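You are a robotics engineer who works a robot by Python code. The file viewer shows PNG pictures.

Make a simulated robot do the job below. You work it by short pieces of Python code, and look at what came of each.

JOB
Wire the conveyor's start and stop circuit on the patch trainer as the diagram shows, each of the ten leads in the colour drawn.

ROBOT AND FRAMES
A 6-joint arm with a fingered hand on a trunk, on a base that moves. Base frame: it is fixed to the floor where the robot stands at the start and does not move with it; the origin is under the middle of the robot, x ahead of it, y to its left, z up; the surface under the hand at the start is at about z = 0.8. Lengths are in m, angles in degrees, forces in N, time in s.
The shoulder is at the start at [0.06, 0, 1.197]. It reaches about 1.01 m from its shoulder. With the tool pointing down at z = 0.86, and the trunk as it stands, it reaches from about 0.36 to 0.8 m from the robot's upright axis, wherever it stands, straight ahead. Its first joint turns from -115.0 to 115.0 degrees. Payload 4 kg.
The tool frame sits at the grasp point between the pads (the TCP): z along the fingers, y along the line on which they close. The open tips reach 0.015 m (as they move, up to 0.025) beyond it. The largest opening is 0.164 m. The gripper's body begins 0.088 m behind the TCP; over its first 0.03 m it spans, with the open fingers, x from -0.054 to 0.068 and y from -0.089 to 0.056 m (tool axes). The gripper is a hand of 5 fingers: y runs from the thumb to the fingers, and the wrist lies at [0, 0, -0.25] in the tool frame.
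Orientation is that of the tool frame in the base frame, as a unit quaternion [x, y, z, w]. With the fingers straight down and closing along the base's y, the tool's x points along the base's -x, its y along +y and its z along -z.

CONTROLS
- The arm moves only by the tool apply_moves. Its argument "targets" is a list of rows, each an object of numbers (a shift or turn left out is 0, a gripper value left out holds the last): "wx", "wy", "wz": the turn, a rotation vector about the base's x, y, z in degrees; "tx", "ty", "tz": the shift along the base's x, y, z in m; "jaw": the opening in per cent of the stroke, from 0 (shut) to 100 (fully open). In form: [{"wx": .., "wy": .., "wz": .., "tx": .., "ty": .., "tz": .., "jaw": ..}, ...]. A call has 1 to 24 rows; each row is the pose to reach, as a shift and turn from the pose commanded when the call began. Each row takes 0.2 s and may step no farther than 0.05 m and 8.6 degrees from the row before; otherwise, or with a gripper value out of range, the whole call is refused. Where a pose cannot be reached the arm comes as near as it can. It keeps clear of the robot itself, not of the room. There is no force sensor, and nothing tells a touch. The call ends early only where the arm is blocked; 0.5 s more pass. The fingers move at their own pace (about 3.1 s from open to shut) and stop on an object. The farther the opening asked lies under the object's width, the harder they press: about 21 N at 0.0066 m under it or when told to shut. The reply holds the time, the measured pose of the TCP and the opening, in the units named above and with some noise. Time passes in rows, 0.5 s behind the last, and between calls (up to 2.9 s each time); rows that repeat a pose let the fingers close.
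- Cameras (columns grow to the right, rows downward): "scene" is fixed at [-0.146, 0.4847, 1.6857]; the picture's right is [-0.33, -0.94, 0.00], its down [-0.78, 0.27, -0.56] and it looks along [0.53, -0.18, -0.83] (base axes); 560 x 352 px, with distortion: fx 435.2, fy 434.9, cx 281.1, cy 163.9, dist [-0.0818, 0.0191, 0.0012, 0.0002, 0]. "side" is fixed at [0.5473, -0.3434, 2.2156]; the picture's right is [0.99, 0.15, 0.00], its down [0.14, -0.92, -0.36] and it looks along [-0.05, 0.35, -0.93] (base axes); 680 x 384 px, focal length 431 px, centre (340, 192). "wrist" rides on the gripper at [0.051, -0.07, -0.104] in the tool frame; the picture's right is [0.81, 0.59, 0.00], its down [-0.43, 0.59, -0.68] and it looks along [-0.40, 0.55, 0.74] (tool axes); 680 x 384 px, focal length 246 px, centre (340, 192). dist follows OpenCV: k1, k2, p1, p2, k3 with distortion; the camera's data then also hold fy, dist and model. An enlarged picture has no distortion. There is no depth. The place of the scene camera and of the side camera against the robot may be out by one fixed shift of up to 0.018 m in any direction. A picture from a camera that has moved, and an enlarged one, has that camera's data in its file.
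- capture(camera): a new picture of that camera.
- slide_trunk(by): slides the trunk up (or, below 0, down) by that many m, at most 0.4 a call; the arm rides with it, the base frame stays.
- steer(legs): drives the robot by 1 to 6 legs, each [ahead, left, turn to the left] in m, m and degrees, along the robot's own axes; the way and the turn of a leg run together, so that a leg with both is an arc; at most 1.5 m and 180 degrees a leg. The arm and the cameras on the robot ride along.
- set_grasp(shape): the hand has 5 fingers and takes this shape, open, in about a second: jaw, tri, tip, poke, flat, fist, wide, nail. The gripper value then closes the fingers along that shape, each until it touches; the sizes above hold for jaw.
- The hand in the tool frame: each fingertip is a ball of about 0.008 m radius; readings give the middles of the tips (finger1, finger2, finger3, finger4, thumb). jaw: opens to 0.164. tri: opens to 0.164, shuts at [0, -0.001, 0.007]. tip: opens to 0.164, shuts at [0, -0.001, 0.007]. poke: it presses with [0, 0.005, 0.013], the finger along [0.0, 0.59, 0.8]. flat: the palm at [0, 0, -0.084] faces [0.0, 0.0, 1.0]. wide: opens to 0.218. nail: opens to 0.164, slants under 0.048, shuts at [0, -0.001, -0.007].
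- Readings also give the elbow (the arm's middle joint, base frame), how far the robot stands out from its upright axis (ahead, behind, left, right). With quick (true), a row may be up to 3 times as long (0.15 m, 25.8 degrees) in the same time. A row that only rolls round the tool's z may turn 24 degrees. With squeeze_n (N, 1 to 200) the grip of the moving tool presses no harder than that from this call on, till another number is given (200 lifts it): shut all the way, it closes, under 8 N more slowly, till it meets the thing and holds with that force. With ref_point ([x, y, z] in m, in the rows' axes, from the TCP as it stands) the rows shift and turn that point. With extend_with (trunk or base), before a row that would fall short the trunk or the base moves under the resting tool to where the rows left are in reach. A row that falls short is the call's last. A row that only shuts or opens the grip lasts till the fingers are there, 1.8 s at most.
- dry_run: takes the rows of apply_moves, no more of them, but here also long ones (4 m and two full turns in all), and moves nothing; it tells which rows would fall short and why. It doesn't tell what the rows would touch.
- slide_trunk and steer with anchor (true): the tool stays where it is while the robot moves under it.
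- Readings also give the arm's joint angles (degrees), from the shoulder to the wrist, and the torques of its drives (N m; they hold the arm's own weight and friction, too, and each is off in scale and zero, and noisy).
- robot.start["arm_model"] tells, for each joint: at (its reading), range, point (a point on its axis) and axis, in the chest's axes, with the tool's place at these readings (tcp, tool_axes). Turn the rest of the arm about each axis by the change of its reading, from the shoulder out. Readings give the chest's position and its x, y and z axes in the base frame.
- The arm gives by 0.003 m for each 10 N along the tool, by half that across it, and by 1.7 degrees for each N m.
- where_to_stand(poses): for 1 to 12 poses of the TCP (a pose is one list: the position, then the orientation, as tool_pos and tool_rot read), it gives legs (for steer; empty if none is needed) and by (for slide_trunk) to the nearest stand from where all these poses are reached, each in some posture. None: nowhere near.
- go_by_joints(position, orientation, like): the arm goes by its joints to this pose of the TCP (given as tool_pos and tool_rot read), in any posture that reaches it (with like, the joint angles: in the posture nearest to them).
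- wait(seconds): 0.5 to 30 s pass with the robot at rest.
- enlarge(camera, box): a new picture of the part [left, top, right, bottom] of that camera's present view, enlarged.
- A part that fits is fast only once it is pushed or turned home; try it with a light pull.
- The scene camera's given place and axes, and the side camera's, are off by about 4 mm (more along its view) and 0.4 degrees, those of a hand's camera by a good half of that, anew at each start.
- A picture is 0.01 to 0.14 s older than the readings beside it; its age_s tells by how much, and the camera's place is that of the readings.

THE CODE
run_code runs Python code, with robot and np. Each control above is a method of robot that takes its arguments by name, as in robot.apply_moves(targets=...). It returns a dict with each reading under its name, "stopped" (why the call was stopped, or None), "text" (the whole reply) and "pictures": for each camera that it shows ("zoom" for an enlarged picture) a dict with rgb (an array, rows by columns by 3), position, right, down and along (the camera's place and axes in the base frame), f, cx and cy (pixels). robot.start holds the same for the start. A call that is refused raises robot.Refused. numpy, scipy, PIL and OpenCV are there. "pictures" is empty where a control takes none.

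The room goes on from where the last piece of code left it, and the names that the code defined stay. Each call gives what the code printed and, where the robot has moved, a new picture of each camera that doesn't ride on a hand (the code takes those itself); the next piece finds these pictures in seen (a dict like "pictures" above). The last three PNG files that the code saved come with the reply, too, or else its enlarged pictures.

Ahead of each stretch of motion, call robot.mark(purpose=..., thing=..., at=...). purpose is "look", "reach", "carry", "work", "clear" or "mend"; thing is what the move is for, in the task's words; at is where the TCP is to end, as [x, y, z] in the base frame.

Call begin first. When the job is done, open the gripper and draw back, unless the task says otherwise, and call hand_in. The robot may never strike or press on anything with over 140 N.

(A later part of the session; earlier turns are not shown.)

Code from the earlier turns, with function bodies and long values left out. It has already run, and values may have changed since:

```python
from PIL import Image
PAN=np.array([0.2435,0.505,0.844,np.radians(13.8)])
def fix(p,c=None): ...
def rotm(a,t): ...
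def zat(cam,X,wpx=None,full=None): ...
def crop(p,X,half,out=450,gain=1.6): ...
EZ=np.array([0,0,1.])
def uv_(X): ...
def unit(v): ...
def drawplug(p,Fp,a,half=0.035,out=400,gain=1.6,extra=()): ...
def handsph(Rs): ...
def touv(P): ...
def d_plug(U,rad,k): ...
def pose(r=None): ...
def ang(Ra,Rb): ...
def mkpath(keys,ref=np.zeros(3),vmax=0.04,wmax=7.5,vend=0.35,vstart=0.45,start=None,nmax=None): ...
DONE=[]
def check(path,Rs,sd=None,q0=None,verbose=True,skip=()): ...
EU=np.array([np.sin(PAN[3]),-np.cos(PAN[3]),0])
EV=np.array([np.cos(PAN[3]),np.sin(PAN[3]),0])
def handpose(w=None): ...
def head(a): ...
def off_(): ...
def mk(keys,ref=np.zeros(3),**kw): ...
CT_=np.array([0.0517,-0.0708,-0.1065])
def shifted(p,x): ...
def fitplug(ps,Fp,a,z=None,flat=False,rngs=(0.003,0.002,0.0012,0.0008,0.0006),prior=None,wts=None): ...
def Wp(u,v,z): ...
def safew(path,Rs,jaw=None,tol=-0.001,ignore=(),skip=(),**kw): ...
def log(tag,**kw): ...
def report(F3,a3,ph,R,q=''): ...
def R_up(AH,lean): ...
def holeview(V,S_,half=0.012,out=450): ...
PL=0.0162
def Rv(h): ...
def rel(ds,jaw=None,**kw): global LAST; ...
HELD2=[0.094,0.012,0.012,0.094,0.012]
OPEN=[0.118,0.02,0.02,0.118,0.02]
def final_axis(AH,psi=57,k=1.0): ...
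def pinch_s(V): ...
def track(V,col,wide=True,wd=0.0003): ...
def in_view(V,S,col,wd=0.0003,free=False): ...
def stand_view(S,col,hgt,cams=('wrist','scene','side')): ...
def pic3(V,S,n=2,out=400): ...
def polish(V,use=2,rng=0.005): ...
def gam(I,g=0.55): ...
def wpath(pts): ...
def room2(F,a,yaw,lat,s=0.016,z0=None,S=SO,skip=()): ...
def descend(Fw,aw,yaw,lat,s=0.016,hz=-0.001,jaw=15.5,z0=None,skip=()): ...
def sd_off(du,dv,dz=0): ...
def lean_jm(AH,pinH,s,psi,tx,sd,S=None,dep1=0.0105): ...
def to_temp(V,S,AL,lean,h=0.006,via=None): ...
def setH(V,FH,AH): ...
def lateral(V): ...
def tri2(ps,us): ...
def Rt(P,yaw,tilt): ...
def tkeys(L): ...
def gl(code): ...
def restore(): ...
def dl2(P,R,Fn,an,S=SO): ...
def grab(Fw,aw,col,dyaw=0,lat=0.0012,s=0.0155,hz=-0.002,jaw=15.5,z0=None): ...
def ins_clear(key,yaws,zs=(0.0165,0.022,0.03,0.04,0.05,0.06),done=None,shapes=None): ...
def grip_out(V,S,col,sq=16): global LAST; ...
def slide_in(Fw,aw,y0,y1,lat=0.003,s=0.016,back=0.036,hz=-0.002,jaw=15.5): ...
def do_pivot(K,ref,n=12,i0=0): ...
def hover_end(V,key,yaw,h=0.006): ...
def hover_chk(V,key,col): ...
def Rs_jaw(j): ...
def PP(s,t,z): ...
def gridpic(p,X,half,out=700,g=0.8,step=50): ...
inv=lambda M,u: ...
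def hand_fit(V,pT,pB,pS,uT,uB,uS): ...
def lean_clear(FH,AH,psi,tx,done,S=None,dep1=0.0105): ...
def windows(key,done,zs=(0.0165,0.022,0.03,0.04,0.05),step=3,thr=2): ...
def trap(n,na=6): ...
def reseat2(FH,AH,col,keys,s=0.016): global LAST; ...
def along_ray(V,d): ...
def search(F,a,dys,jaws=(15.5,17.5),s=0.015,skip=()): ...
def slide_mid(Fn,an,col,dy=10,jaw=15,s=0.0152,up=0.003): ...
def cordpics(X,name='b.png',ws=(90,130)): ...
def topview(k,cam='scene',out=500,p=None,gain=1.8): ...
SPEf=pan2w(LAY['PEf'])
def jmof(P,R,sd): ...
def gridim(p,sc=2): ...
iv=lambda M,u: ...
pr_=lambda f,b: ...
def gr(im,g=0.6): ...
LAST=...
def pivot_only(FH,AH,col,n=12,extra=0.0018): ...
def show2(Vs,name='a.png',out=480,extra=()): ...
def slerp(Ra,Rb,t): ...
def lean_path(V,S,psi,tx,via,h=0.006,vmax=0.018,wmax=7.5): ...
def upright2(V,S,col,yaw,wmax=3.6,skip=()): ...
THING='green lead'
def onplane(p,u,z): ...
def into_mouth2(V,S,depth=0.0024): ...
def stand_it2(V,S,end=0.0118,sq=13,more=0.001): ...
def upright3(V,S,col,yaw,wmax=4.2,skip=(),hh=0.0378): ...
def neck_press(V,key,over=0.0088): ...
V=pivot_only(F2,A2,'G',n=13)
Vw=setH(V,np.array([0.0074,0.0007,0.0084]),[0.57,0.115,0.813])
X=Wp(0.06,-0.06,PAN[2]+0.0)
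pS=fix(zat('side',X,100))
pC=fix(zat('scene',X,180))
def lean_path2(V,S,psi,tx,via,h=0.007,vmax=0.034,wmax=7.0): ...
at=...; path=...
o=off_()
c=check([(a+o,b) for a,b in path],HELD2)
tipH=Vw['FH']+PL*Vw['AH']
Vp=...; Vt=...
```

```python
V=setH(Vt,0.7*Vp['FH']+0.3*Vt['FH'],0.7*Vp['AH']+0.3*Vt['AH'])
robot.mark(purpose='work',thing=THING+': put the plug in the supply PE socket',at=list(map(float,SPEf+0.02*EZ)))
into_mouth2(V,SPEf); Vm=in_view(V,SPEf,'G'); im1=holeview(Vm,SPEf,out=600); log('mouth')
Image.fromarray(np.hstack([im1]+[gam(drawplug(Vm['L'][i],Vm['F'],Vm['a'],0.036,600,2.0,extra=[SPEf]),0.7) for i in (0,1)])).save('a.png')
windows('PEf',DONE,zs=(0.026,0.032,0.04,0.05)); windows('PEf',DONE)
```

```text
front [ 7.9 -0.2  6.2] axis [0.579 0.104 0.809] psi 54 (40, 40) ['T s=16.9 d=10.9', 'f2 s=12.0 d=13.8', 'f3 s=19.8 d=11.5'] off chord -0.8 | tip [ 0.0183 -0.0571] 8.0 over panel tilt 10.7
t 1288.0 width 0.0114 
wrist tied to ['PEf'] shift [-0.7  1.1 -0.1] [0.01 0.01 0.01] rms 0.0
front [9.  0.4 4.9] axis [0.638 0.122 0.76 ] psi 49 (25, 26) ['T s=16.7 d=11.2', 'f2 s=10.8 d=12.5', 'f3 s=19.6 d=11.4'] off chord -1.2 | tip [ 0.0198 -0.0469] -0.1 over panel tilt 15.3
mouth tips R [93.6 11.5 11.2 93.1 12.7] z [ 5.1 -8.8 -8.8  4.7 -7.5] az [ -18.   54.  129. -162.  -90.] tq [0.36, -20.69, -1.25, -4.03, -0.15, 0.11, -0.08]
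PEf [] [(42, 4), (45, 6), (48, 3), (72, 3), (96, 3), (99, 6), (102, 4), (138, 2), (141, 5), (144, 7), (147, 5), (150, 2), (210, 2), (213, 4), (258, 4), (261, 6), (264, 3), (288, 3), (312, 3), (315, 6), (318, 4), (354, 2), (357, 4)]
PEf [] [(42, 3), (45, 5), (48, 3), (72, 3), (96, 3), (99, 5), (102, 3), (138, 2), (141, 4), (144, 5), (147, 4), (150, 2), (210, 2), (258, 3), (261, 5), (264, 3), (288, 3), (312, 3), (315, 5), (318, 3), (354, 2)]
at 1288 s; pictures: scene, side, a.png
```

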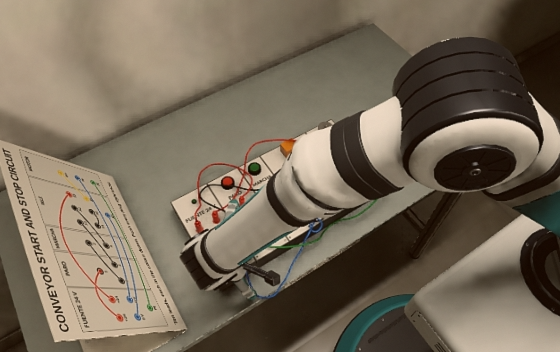

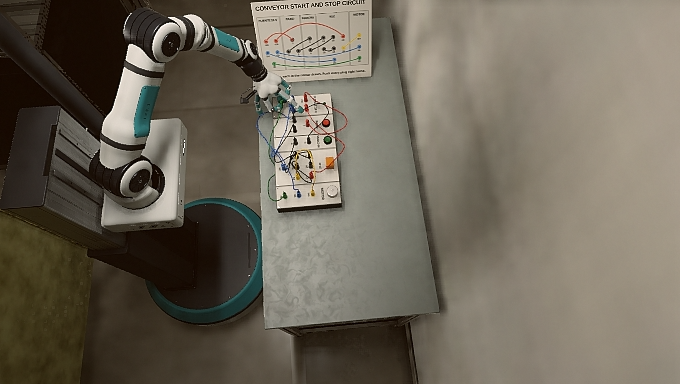

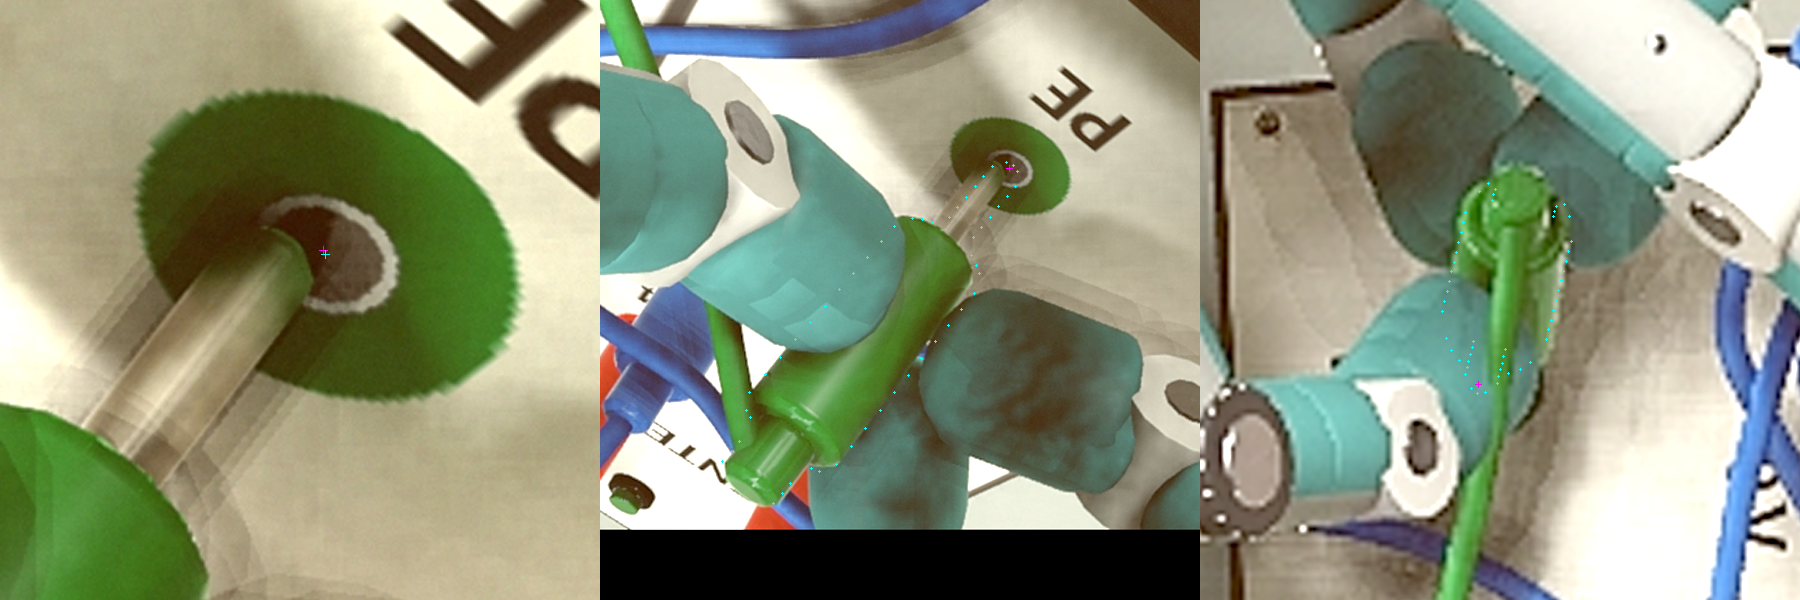

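```python
Vf=track(V,'G',wide=False); Vf2=polish(Vf,rng=0.003,use=2)
z=shifted(zat('wrist',SPEf+0.004*EZ,113),Vf['x']); im,M=crop(z,SPEf+0.003*EZ,0.012,600,1.0)
for h in (0,0.0005,0.001): print(h,np.round((uv_(onplane(z,iv(M,(284,252)),PAN[2]+h))-uv_(SPEf))*1000,1))
show2([Vf,Vf2],extra=[SPEf]); Image.fromarray(np.hstack([holeview(v,SPEf,out=600) for v in (Vf,Vf2)])).save('b.png')
```

```text
wrist tied to ['PEf'] shift [-0.7  1.1 -0.1] [0.01 0.01 0.01] rms 0.0
front [7.9 0.2 6.1] axis [0.592 0.116 0.797] psi 53 (33, 33) ['T s=17.0 d=11.1', 'f2 s=11.5 d=13.2', 'f3 s=19.7 d=11.3'] off chord -0.7 | tip [ 0.021  -0.0448] -0.9 over panel tilt 11.9
front [ 8.5 -0.9  4.4] axis [0.608 0.104 0.787] psi 52 ((48, 60), 'axial 0.0 (7.1)') ['T s=15.7 d=10.2', 'f2 s=10.3 d=13.2', 'f3 s=18.8 d=12.4'] off chord -1.6 | tip [ 0.0216 -0.0467] 0.6 over panel tilt 12.8
0 [1.  1.4 0. ]
0.0005 [1.2 0.9 0.5]
0.001 [1.3 0.4 1. ]
at 1288 s; pictures: a.png, b.png
```

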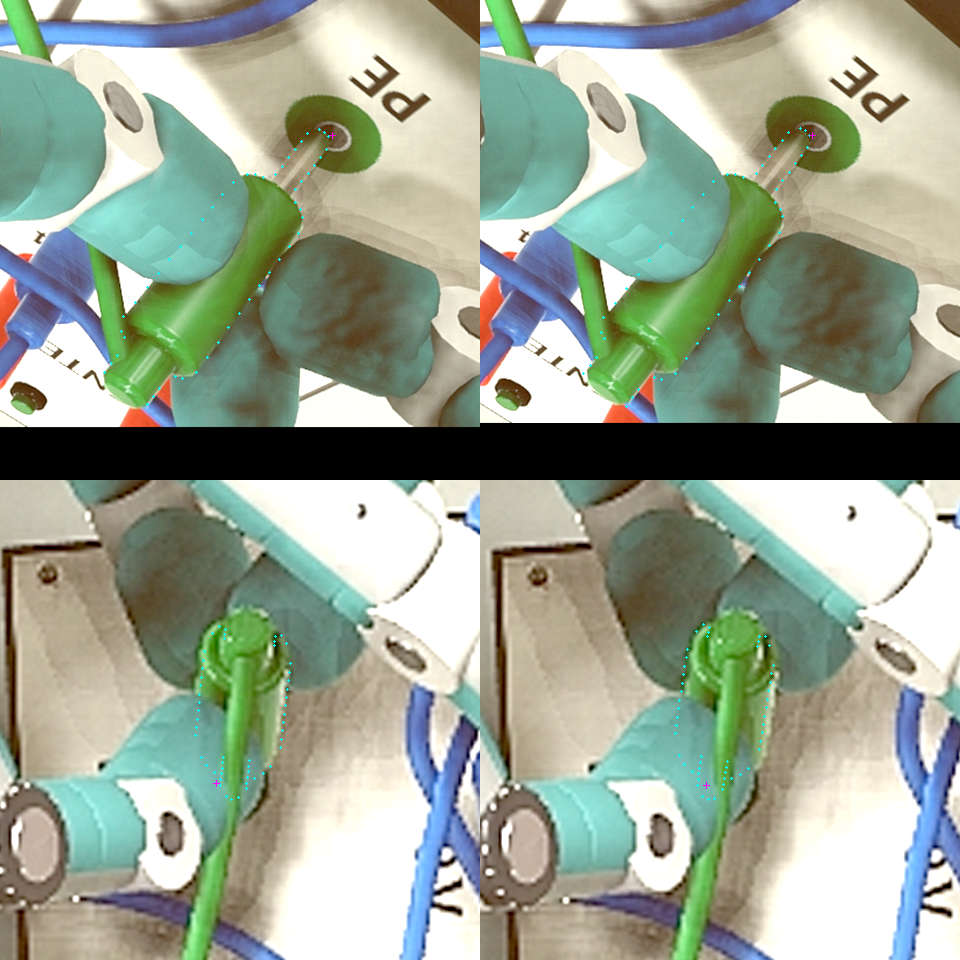

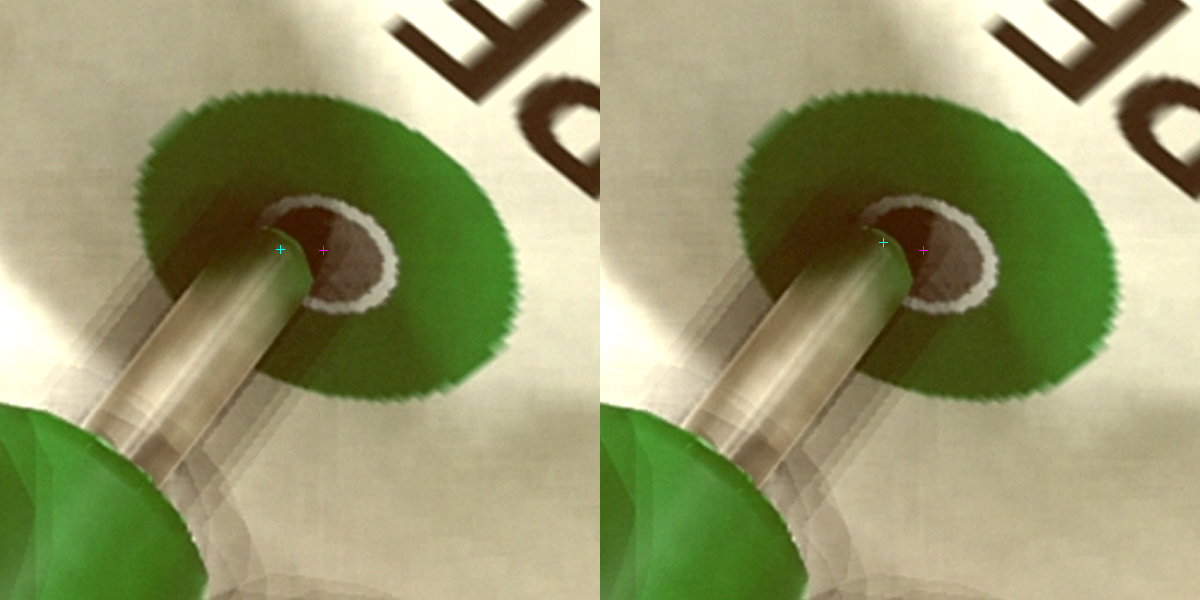

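```python
d=-0.0013*EU-0.0016*EV
rel([0.0025*EZ+0.4*d,0.0028*EZ+d,0.001*EZ+d,-0.0006*EZ+d])
Vf=track(Vf,'G',wide=False); Vm=in_view(Vf,SPEf,'G'); log('mouth')
Image.fromarray(np.hstack([holeview(Vf,SPEf,out=600)]+[gam(drawplug(Vm['L'][i],Vm['F'],Vm['a'],0.036,600,2.0,extra=[SPEf]),0.7) for i in (0,1)])).save('a.png')
```

```text
t 1289.0 width 0.0101 
wrist tied to ['PEf'] shift [-0.2  1.6  0.4] [ 0.01 -0.    0.01] rms 0.0
front [7.4 0.7 7.2] axis [0.568 0.139 0.811] psi 54 (37, 39) ['T s=17.9 d=11.3', 'f2 s=12.5 d=14.1', 'f3 s=20.0 d=12.9'] off chord -0.7 | tip [ 0.0198 -0.0461] -2.8 over panel tilt 10.8
wrist tied to ['PEf'] shift [-0.2  1.6  0.4] [ 0.01 -0.    0.01] rms 0.0
front [7.8 0.5 6.7] axis [0.6   0.122 0.791] psi 52 (33, 33) ['T s=17.5 d=11.4', 'f2 s=12.2 d=14.1', 'f3 s=20.2 d=12.7'] off chord -0.6 | tip [ 0.0199 -0.0473] -2.5 over panel tilt 12.5
mouth tips R [94.6 12.  13.  94.9 12.7] z [ 4.1 -9.2 -8.1  3.7 -7.5] az [ -18.   57.  130. -162.  -90.] tq [0.25, -23.12, -1.29, -3.77, -0.25, 0.36, -0.03]
at 1289 s; pictures: scene, side, a.png
```

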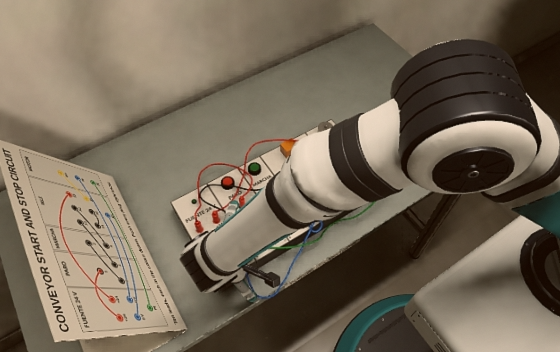

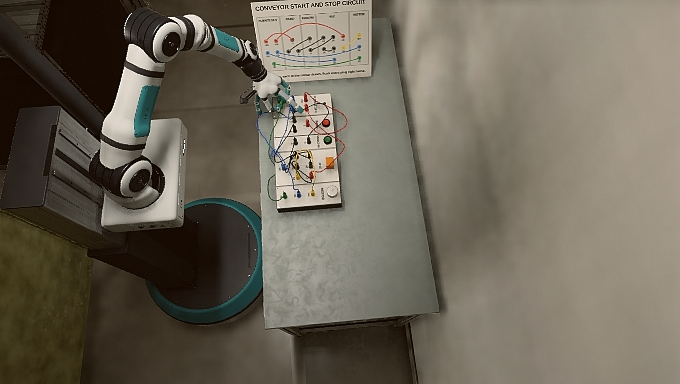

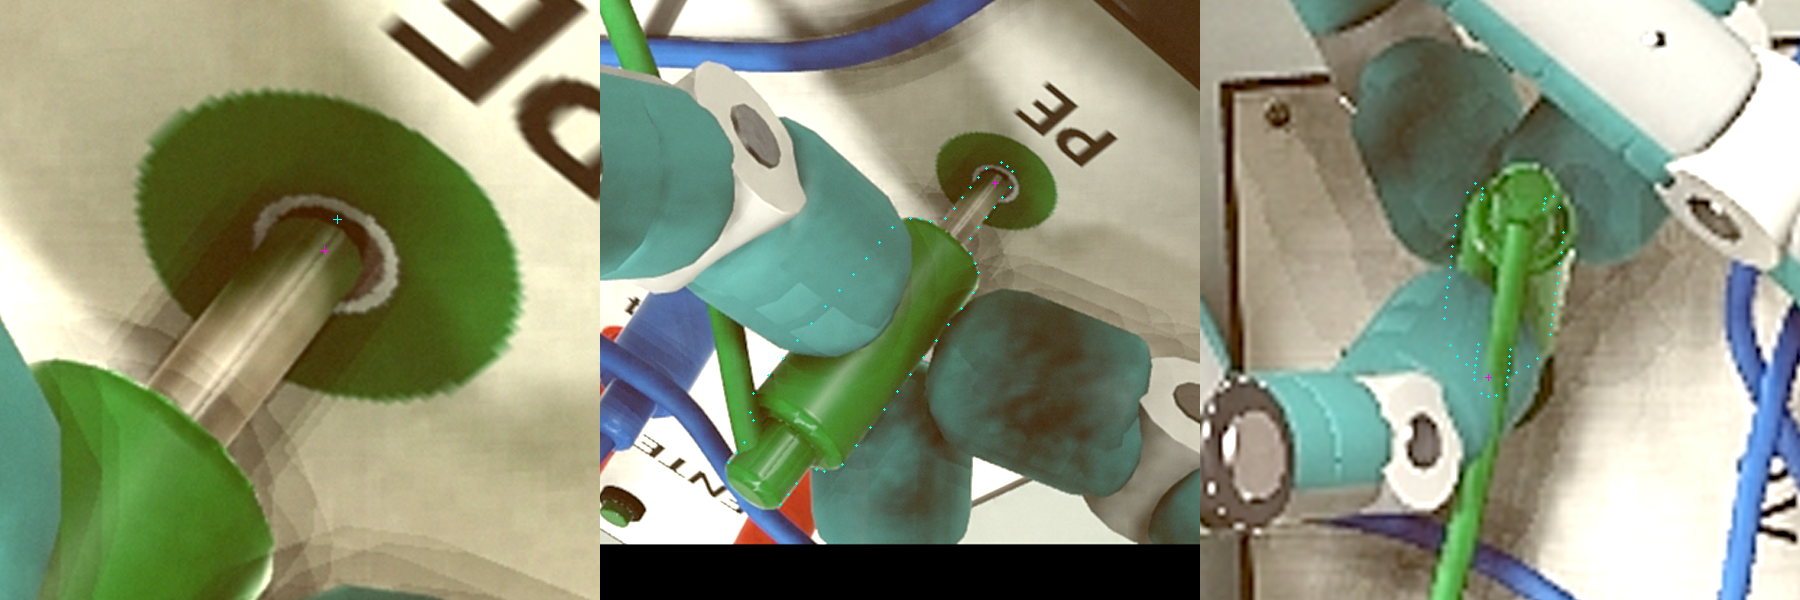

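```python
def both(V,S):
    p=V['L'][0]; h0=p['hide']; p=dict(p,hide=lambda X:h0(X)|(X[:,2]<PAN[2]+0.001))
    def pr(f,b):
        m=f+b*(PAN[2]-0.001-f[2])/b[2]; return np.r_[(m-S)[:2]/0.0002]
    F,a,q=fitplug([p,V['L'][1]],V['F'],V['a'],rngs=(0.0025,0.0015,0.001,0.0006),prior=pr,wts=[1,1.5]); V=dict(V); V.update(F=F,a=a,q=q); V['FH'],V['AH']=report(F,a,V['ph'],V['R'],q); return V
Vb=both(Vm,SPEf); show2([Vm,Vb],'b.png',extra=[SPEf])
if np.degrees(np.arccos(Vb['a']@Vm['a']))<4 and Vb['q'][0]>38:
    V=Vb; stand_it2(V,SPEf,more=0.0004); V=in_view(V,SPEf,'G'); Vb=both(V,SPEf); log('stood')
    Image.fromarray(np.hstack([holeview(V,SPEf,out=600)]+[gam(drawplug(Vb['L'][i],Vb['F'],Vb['a'],0.036,600,2.0,extra=[SPEf]),0.7) for i in (0,1)])).save('a.png')
```

```text
front [7.8 0.5 6.6] axis [0.602 0.119 0.79 ] psi 52 (40, 56) ['T s=17.4 d=11.4', 'f2 s=12.1 d=14.0', 'f3 s=20.2 d=12.7'] off chord -0.6 | tip [ 0.0199 -0.0474] -2.4 over panel tilt 12.6
t 1290.9 width 0.0084 
no sockets seen
front [ 3.6 -0.2  9.3] axis [0.369 0.079 0.926] psi 68 (21, 22) ['T s=17.4 d=11.5', 'f2 s=15.3 d=13.8', 'f3 s=18.8 d=12.2'] off chord -0.6 | tip [ 0.0204 -0.0465] -10.4 over panel tilt 3.5
front [3.6 0.1 9.6] axis [0.385 0.071 0.92 ] psi 67 (31, 56) ['T s=17.6 d=12.0', 'f2 s=15.6 d=13.8', 'f3 s=19.3 d=11.6'] off chord -0.3 | tip [ 0.0202 -0.0466] -10.7 over panel tilt 2.4
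stood tips R [94.1 10.7 12.2 92.9 12.8] z [ 4.7 -9.3 -7.6  5.  -6.9] az [ -18.   50.  126. -162.  -91.] tq [-1.85, -20.07, -0.86, -3.67, 0.09, -0.65, 0.12]
at 1291 s; pictures: scene, side, b.png, a.png
```

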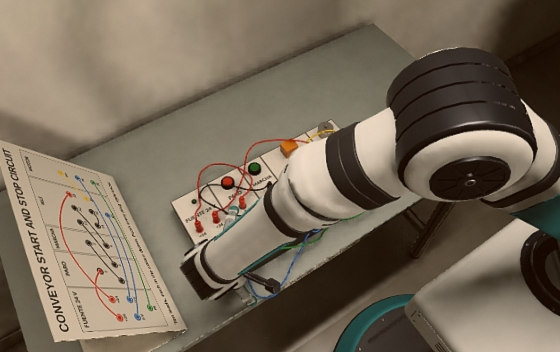

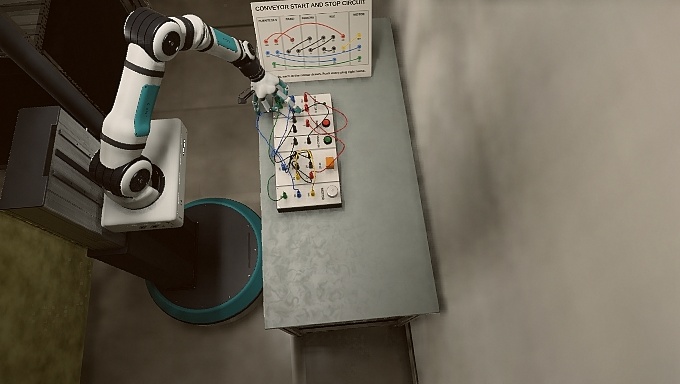

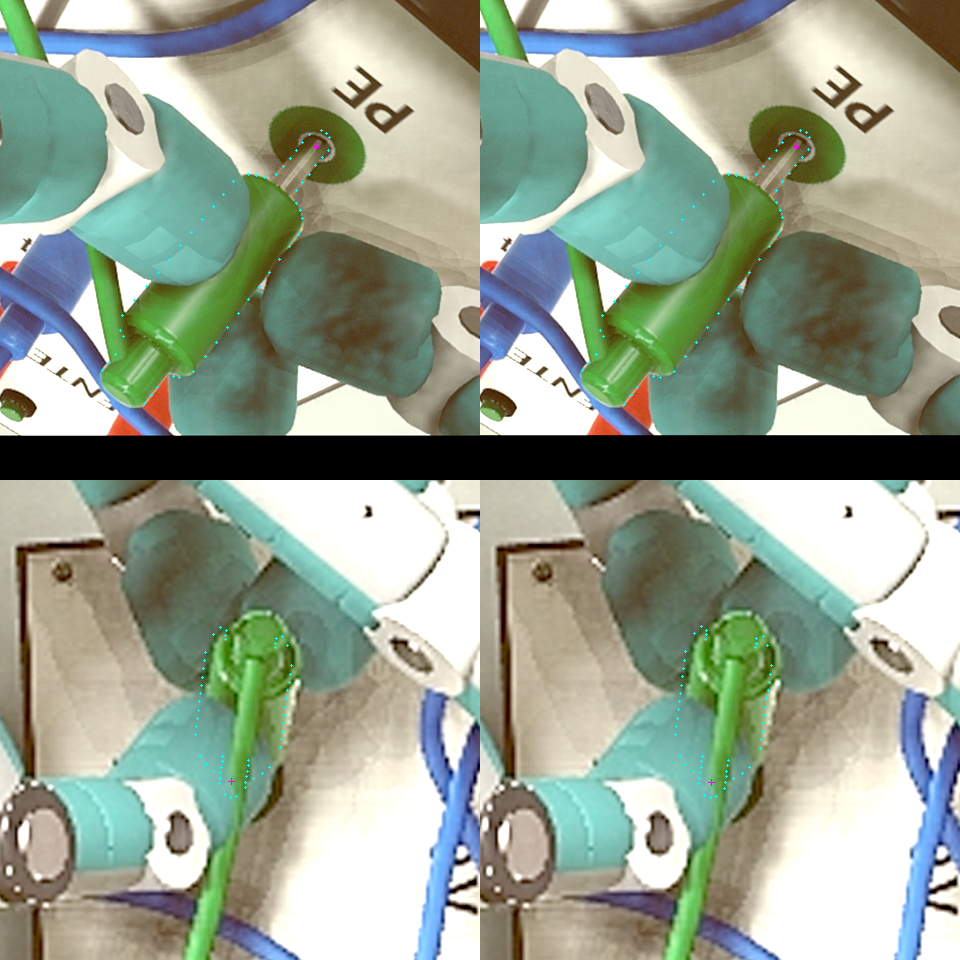

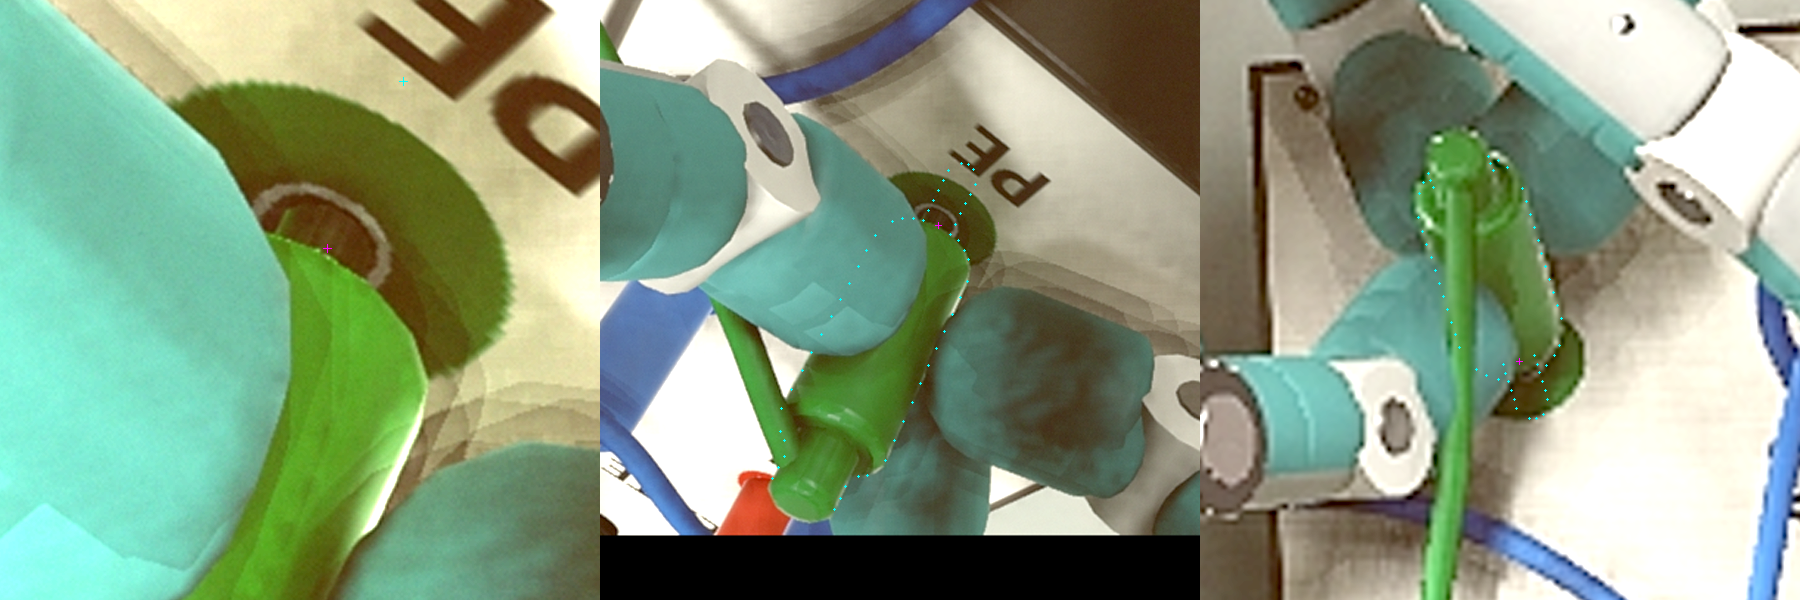

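```python
V=Vb
ins_clear('PEf',(204,207,210,212,214,216,219),zs=(0.0255,0.03,0.036))
hgt=(V['F']-SPEf)[2]; ref=np.array([0,0,-0.007]); Pg=SPEf+(hgt+0.0378)*EZ; R1=Rv(212); cur=V['ph']+V['R']@ref; o=V['ph']-pose()[0]
path=[(pose()[0]+0.001*EZ,pose()[1])]+mkpath([(cur+(Pg-cur)*[0.5,0.5,0.6]-o,slerp(V['R'],R1,0.22)),(Pg-o,slerp(V['R'],R1,0.6)),(Pg-o,R1)],ref,vmax=0.005,wmax=6,vstart=0.4,vend=0.4)
c=check([(a+o,b) for a,b in path],OPEN)
print(np.round([(uv_(p+o+R@np.array(ref))-[0,0,PAN[2]])*1000 for p,R in path]).astype(int).tolist())
```

```text
204 [('held', {'0Vr': (-0.7, [-28, 39, -28])}), ('open', {'0Vr': (-2.2, [-28, 38, -21])})]
207 [('held', {'0Vr': (1.3, [-28, 39, -28])}), ('open', {'0Vr': (0.2, [-28, 38, -21])})]
210 [('held', {'0Vr': (3.4, [-28, 39, -28])}), ('open', {'0Vr': (2.6, [-28, 38, -21])})]
212 [('held', {'0Vr': (4.9, [-28, 39, -28])}), ('open', {'2r': (5.8, [-112, -36, -12]), '0Vr': (4.2, [-28, 38, -21])})]
214 [('held', {'0Vr': (6.5, [-28, 39, -28])}), ('open', {'2r': (2.4, [-112, -36, -12]), '0Vr': (5.9, [-28, 38, -21])})]
216 [('held', {'2r': (7.3, [-89, -29, 3])}), ('open', {'0Vl': (7.6, [-28, 38, -21]), '2r': (-1.1, [-108, -35, -20]), '0Vr': (7.5, [-28, 38, -21])})]
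219 [('held', {'0Vl': (5.7, [-28, 39, -28]), '2r': (5.3, [-89, -29, 3])}), ('open', {'0Vl': (5.1, [-28, 38, -21]), '2r': (-7.0, [-108, -35, -20])})]
rows 12 joint margin 44 chest 0.182 step 5 min q5 37 end [-45.  43. 101.   0.  37.  12.] {'panel': 4, 'table': 27, '0Vl': 2, '2l': 29, '2r': 0, '1': 26, '0Vr': 6}
[[18, -50, 23], [18, -50, 24], [18, -50, 27], [19, -49, 32], [19, -49, 36], [20, -48, 40], [20, -47, 43], [20, -47, 43], [20, -47, 43], [20, -47, 43], [20, -47, 43], [20, -47, 43]]
at 1291 s; pictures: none, as the robot has not moved
```

```python
h0=head(V['R'][:,0])%360; print(h0); Rf=lambda a,b:rotm(EZ,np.radians((212-h0)*a))@slerp(V['R'],Rv(h0),b)
print(ang(Rf(1,1),R1))
path=[(pose()[0]+0.001*EZ,pose()[1])]+mkpath([(cur+(Pg-cur)*[0.5,0.5,0.6]-o,Rf(0.08,0.22)),(Pg+0.002*EZ-o,Rf(0.55,0.42)),(Pg+0.002*EZ-o,Rf(0.95,0.62)),(Pg-o,R1)],ref,vmax=0.005,wmax=6,vstart=0.4,vend=0.4)
robot.mark(purpose='reach',thing=THING+': grip the standing plug from above',at=list(map(float,Pg-R1@ref)))
c=check([(a+o,b) for a,b in path],OPEN)
if min(c['worst'].values())>0.002 and safew(path,OPEN,jaw=15):
    V=stand_view(SPEf,'G',hgt); Image.fromarray(pic3(V,SPEf,3)).save('a.png'); cordpics(Wp(0.06,-0.03,PAN[2]+0.04),'b.png',ws=(120,180)); log('upright')
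```

```text
250.40305934425766
9.373982202552028e-15
rows 13 joint margin 38 chest 0.182 step 6 min q5 37 end [-45.  43. 101.   0.  37.  12.] {'panel': 4, 'table': 27, '0Vl': 2, '2l': 29, '2r': 7, '1': 25, '0Vr': 6}
at 1291 s; pictures: none, as the robot has not moved
```

```python
path=[(pose()[0]+0.001*EZ,pose()[1])]+mkpath([(cur+(Pg-cur)*[0.4,0.4,0.65]-o,Rf(0.03,0.15)),(Pg+0.005*EZ-o,Rf(0.45,0.34)),(Pg+0.004*EZ-o,Rf(0.95,0.6)),(Pg-o,R1)],ref,vmax=0.005,wmax=6,vstart=0.4,vend=0.4)
c=check([(a+o,b) for a,b in path],OPEN); Sp=handsph(OPEN)
print([round(float(d_plug(touv(Sp[:,:3]@R.T+p+o),Sp[:,3],'0Vl').min())*1000,1) for p,R in path])
if min(c['worst'].values())>0.002 and safew(path,OPEN,jaw=15):
    V=stand_view(SPEf,'G',hgt); Image.fromarray(pic3(V,SPEf,3)).save('a.png'); cordpics(Wp(0.06,-0.03,PAN[2]+0.04),'b.png',ws=(120,180)); log('upright')
```

```text
rows 15 joint margin 37 chest 0.182 step 7 min q5 37 end [-45.  43. 101.   0.  37.  12.] {'panel': 4, 'table': 27, '0Vl': 4, '2l': 29, '2r': 7, '1': 27, '0Vr': 6}
[7.5, 7.5, 8.2, 7.6, 6.3, 4.9, 4.5, 5.1, 5.6, 6.9, 8.9, 11.0, 11.4, 11.5, 11.6]
rows 15 joint margin 37 chest 0.182 step 7 min q5 37 end [-45.  43. 101.   0.  37.  12.] {'panel': 4, 'table': 27, '0Vl': 4, '2l': 29, '2r': 7, '1': 27, '0Vr': 6}
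t 1294.3 err mm [ 5.1  1.3 -3.3] deg 0.34 width 0.0251 q [-44.6, 42.2, 0.0, 101.0, -0.1, 36.5, 12.6]
no sockets seen
front [ 2.1 -2.7 27.8] axis [ 0.006 -0.015  1.   ] psi 89 (22, 23) ['T s=34.6 d=17.8', 'f2 s=35.2 d=20.6', 'f3 s=36.7 d=24.2'] off chord -6.9 | tip [ 0.02   -0.0472] -10.9 over panel tilt 0.7
upright tips R [118.6  19.8  21.3 118.8  20. ] z [-10.5  -7.2  -8.5 -11.4  -7.1] az [ -18.   54.  125. -162.  -88.] tq [-0.5, -22.44, -0.8, -4.62, 0.01, 0.01, 0.03]
at 1294 s; pictures: scene, side, a.png, b.png
```

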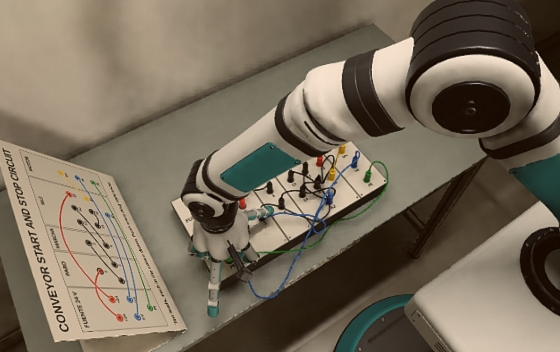

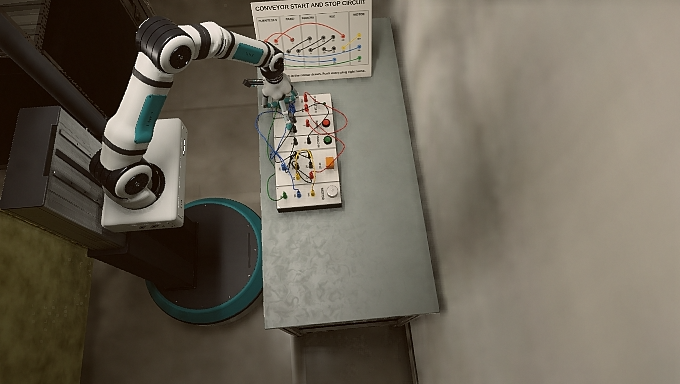

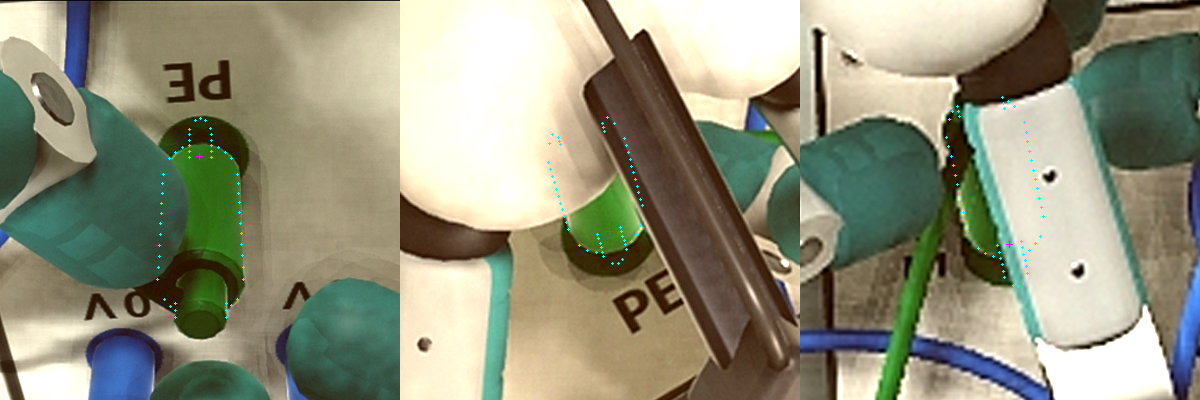

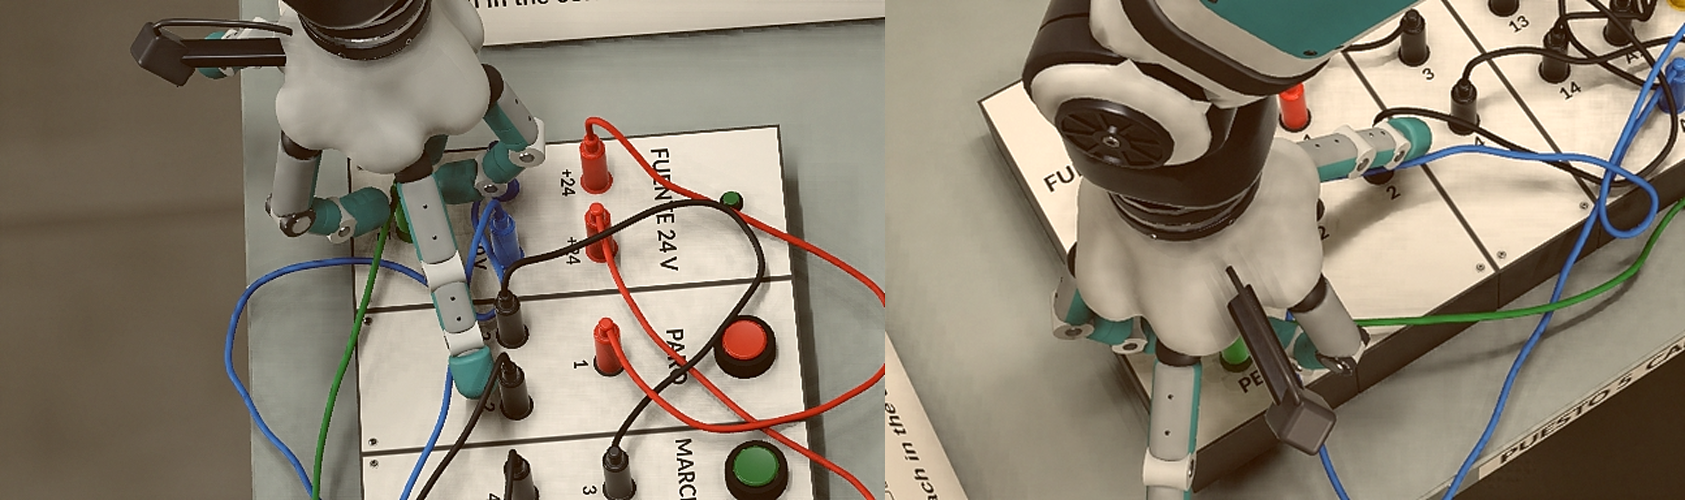

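```python
neck_press(V,'PEf',over=0.0105)
cordpics(Wp(0.06,-0.03,PAN[2]+0.04),'b.png',ws=(120,180))
```

```text
[-3.4 -0.6  2. ]
t 1296.8 width 0.0038 
hand over panel 28.7 [-0.5, -22.44, -0.8, -4.62, 0.01, 0.01, 0.03]
press tips R [103.1   9.9  12.8  95.   10.9] z [ 1.7 -5.9 -6.8  4.3 -5.1] az [ -18.   56.  126. -162.  -90.] tq [-1.56, -12.57, -0.99, -1.63, 0.36, -0.77, 0.12]
at 1297 s; pictures: scene, side, a.png, b.png
```

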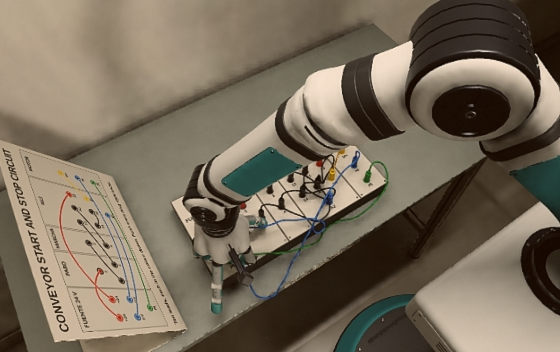

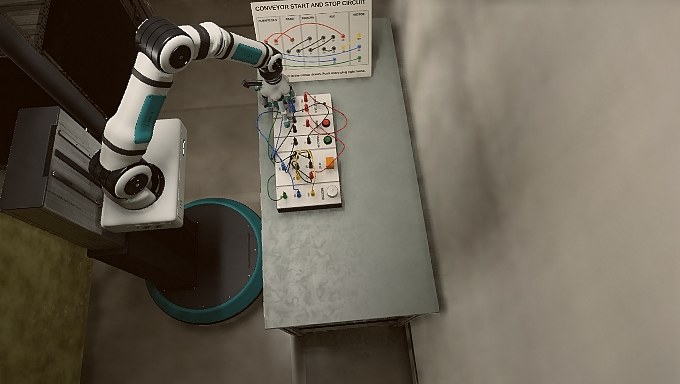

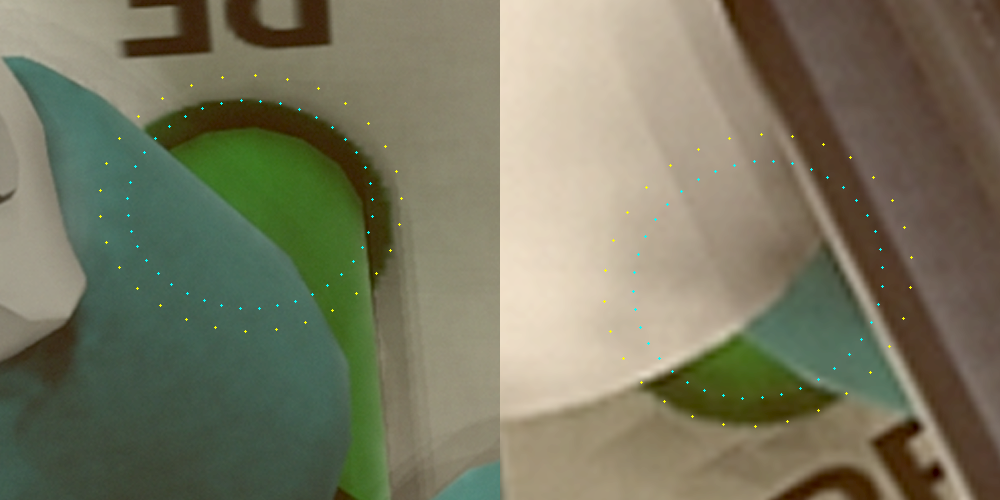

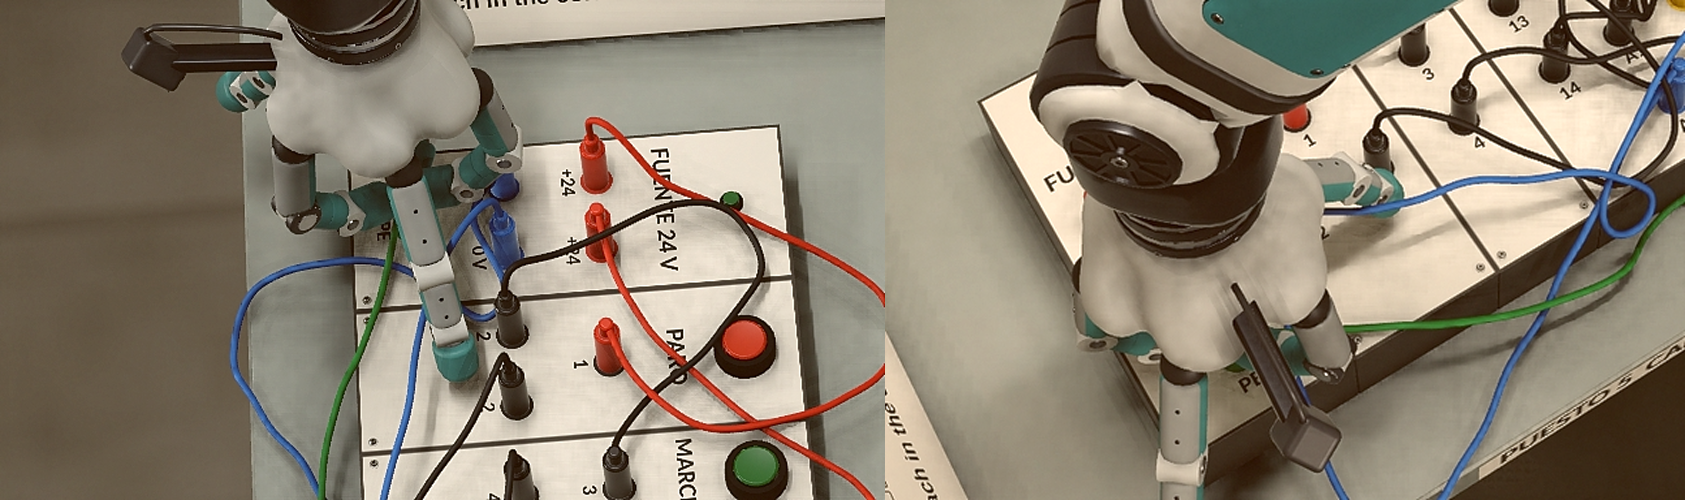

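```python
robot.mark(purpose='clear',thing='green lead in the supply PE socket',at=list(map(float,SPEf+0.115*EZ)))
rel([0.005*EZ,0.010*EZ,0.017*EZ,0.032*EZ,0.052*EZ,0.075*EZ,0.095*EZ],jaw=15.5,squeeze_n=3); log('up'); DONE.append('PEf')
cordpics(Wp(0.08,-0.03,PAN[2]+0.05),'b.png',ws=(150,220))
Image.fromarray(gam(robot.capture(camera='wrist')['pictures']['wrist']['rgb'],0.6)).resize((1360,768)).save('a.png')
```

```text
t 1298.7 width 0.0261 
up tips R [112.6  21.1  21.1 118.2  21.4] z [-6.5 -7.1 -8.4 -9.6 -7.7] az [ -18.   52.  125. -162.  -92.] tq [-0.23, -21.2, -1.08, -6.3, 0.02, 0.0, 0.06]
at 1299 s; pictures: scene, side, b.png, a.png
```

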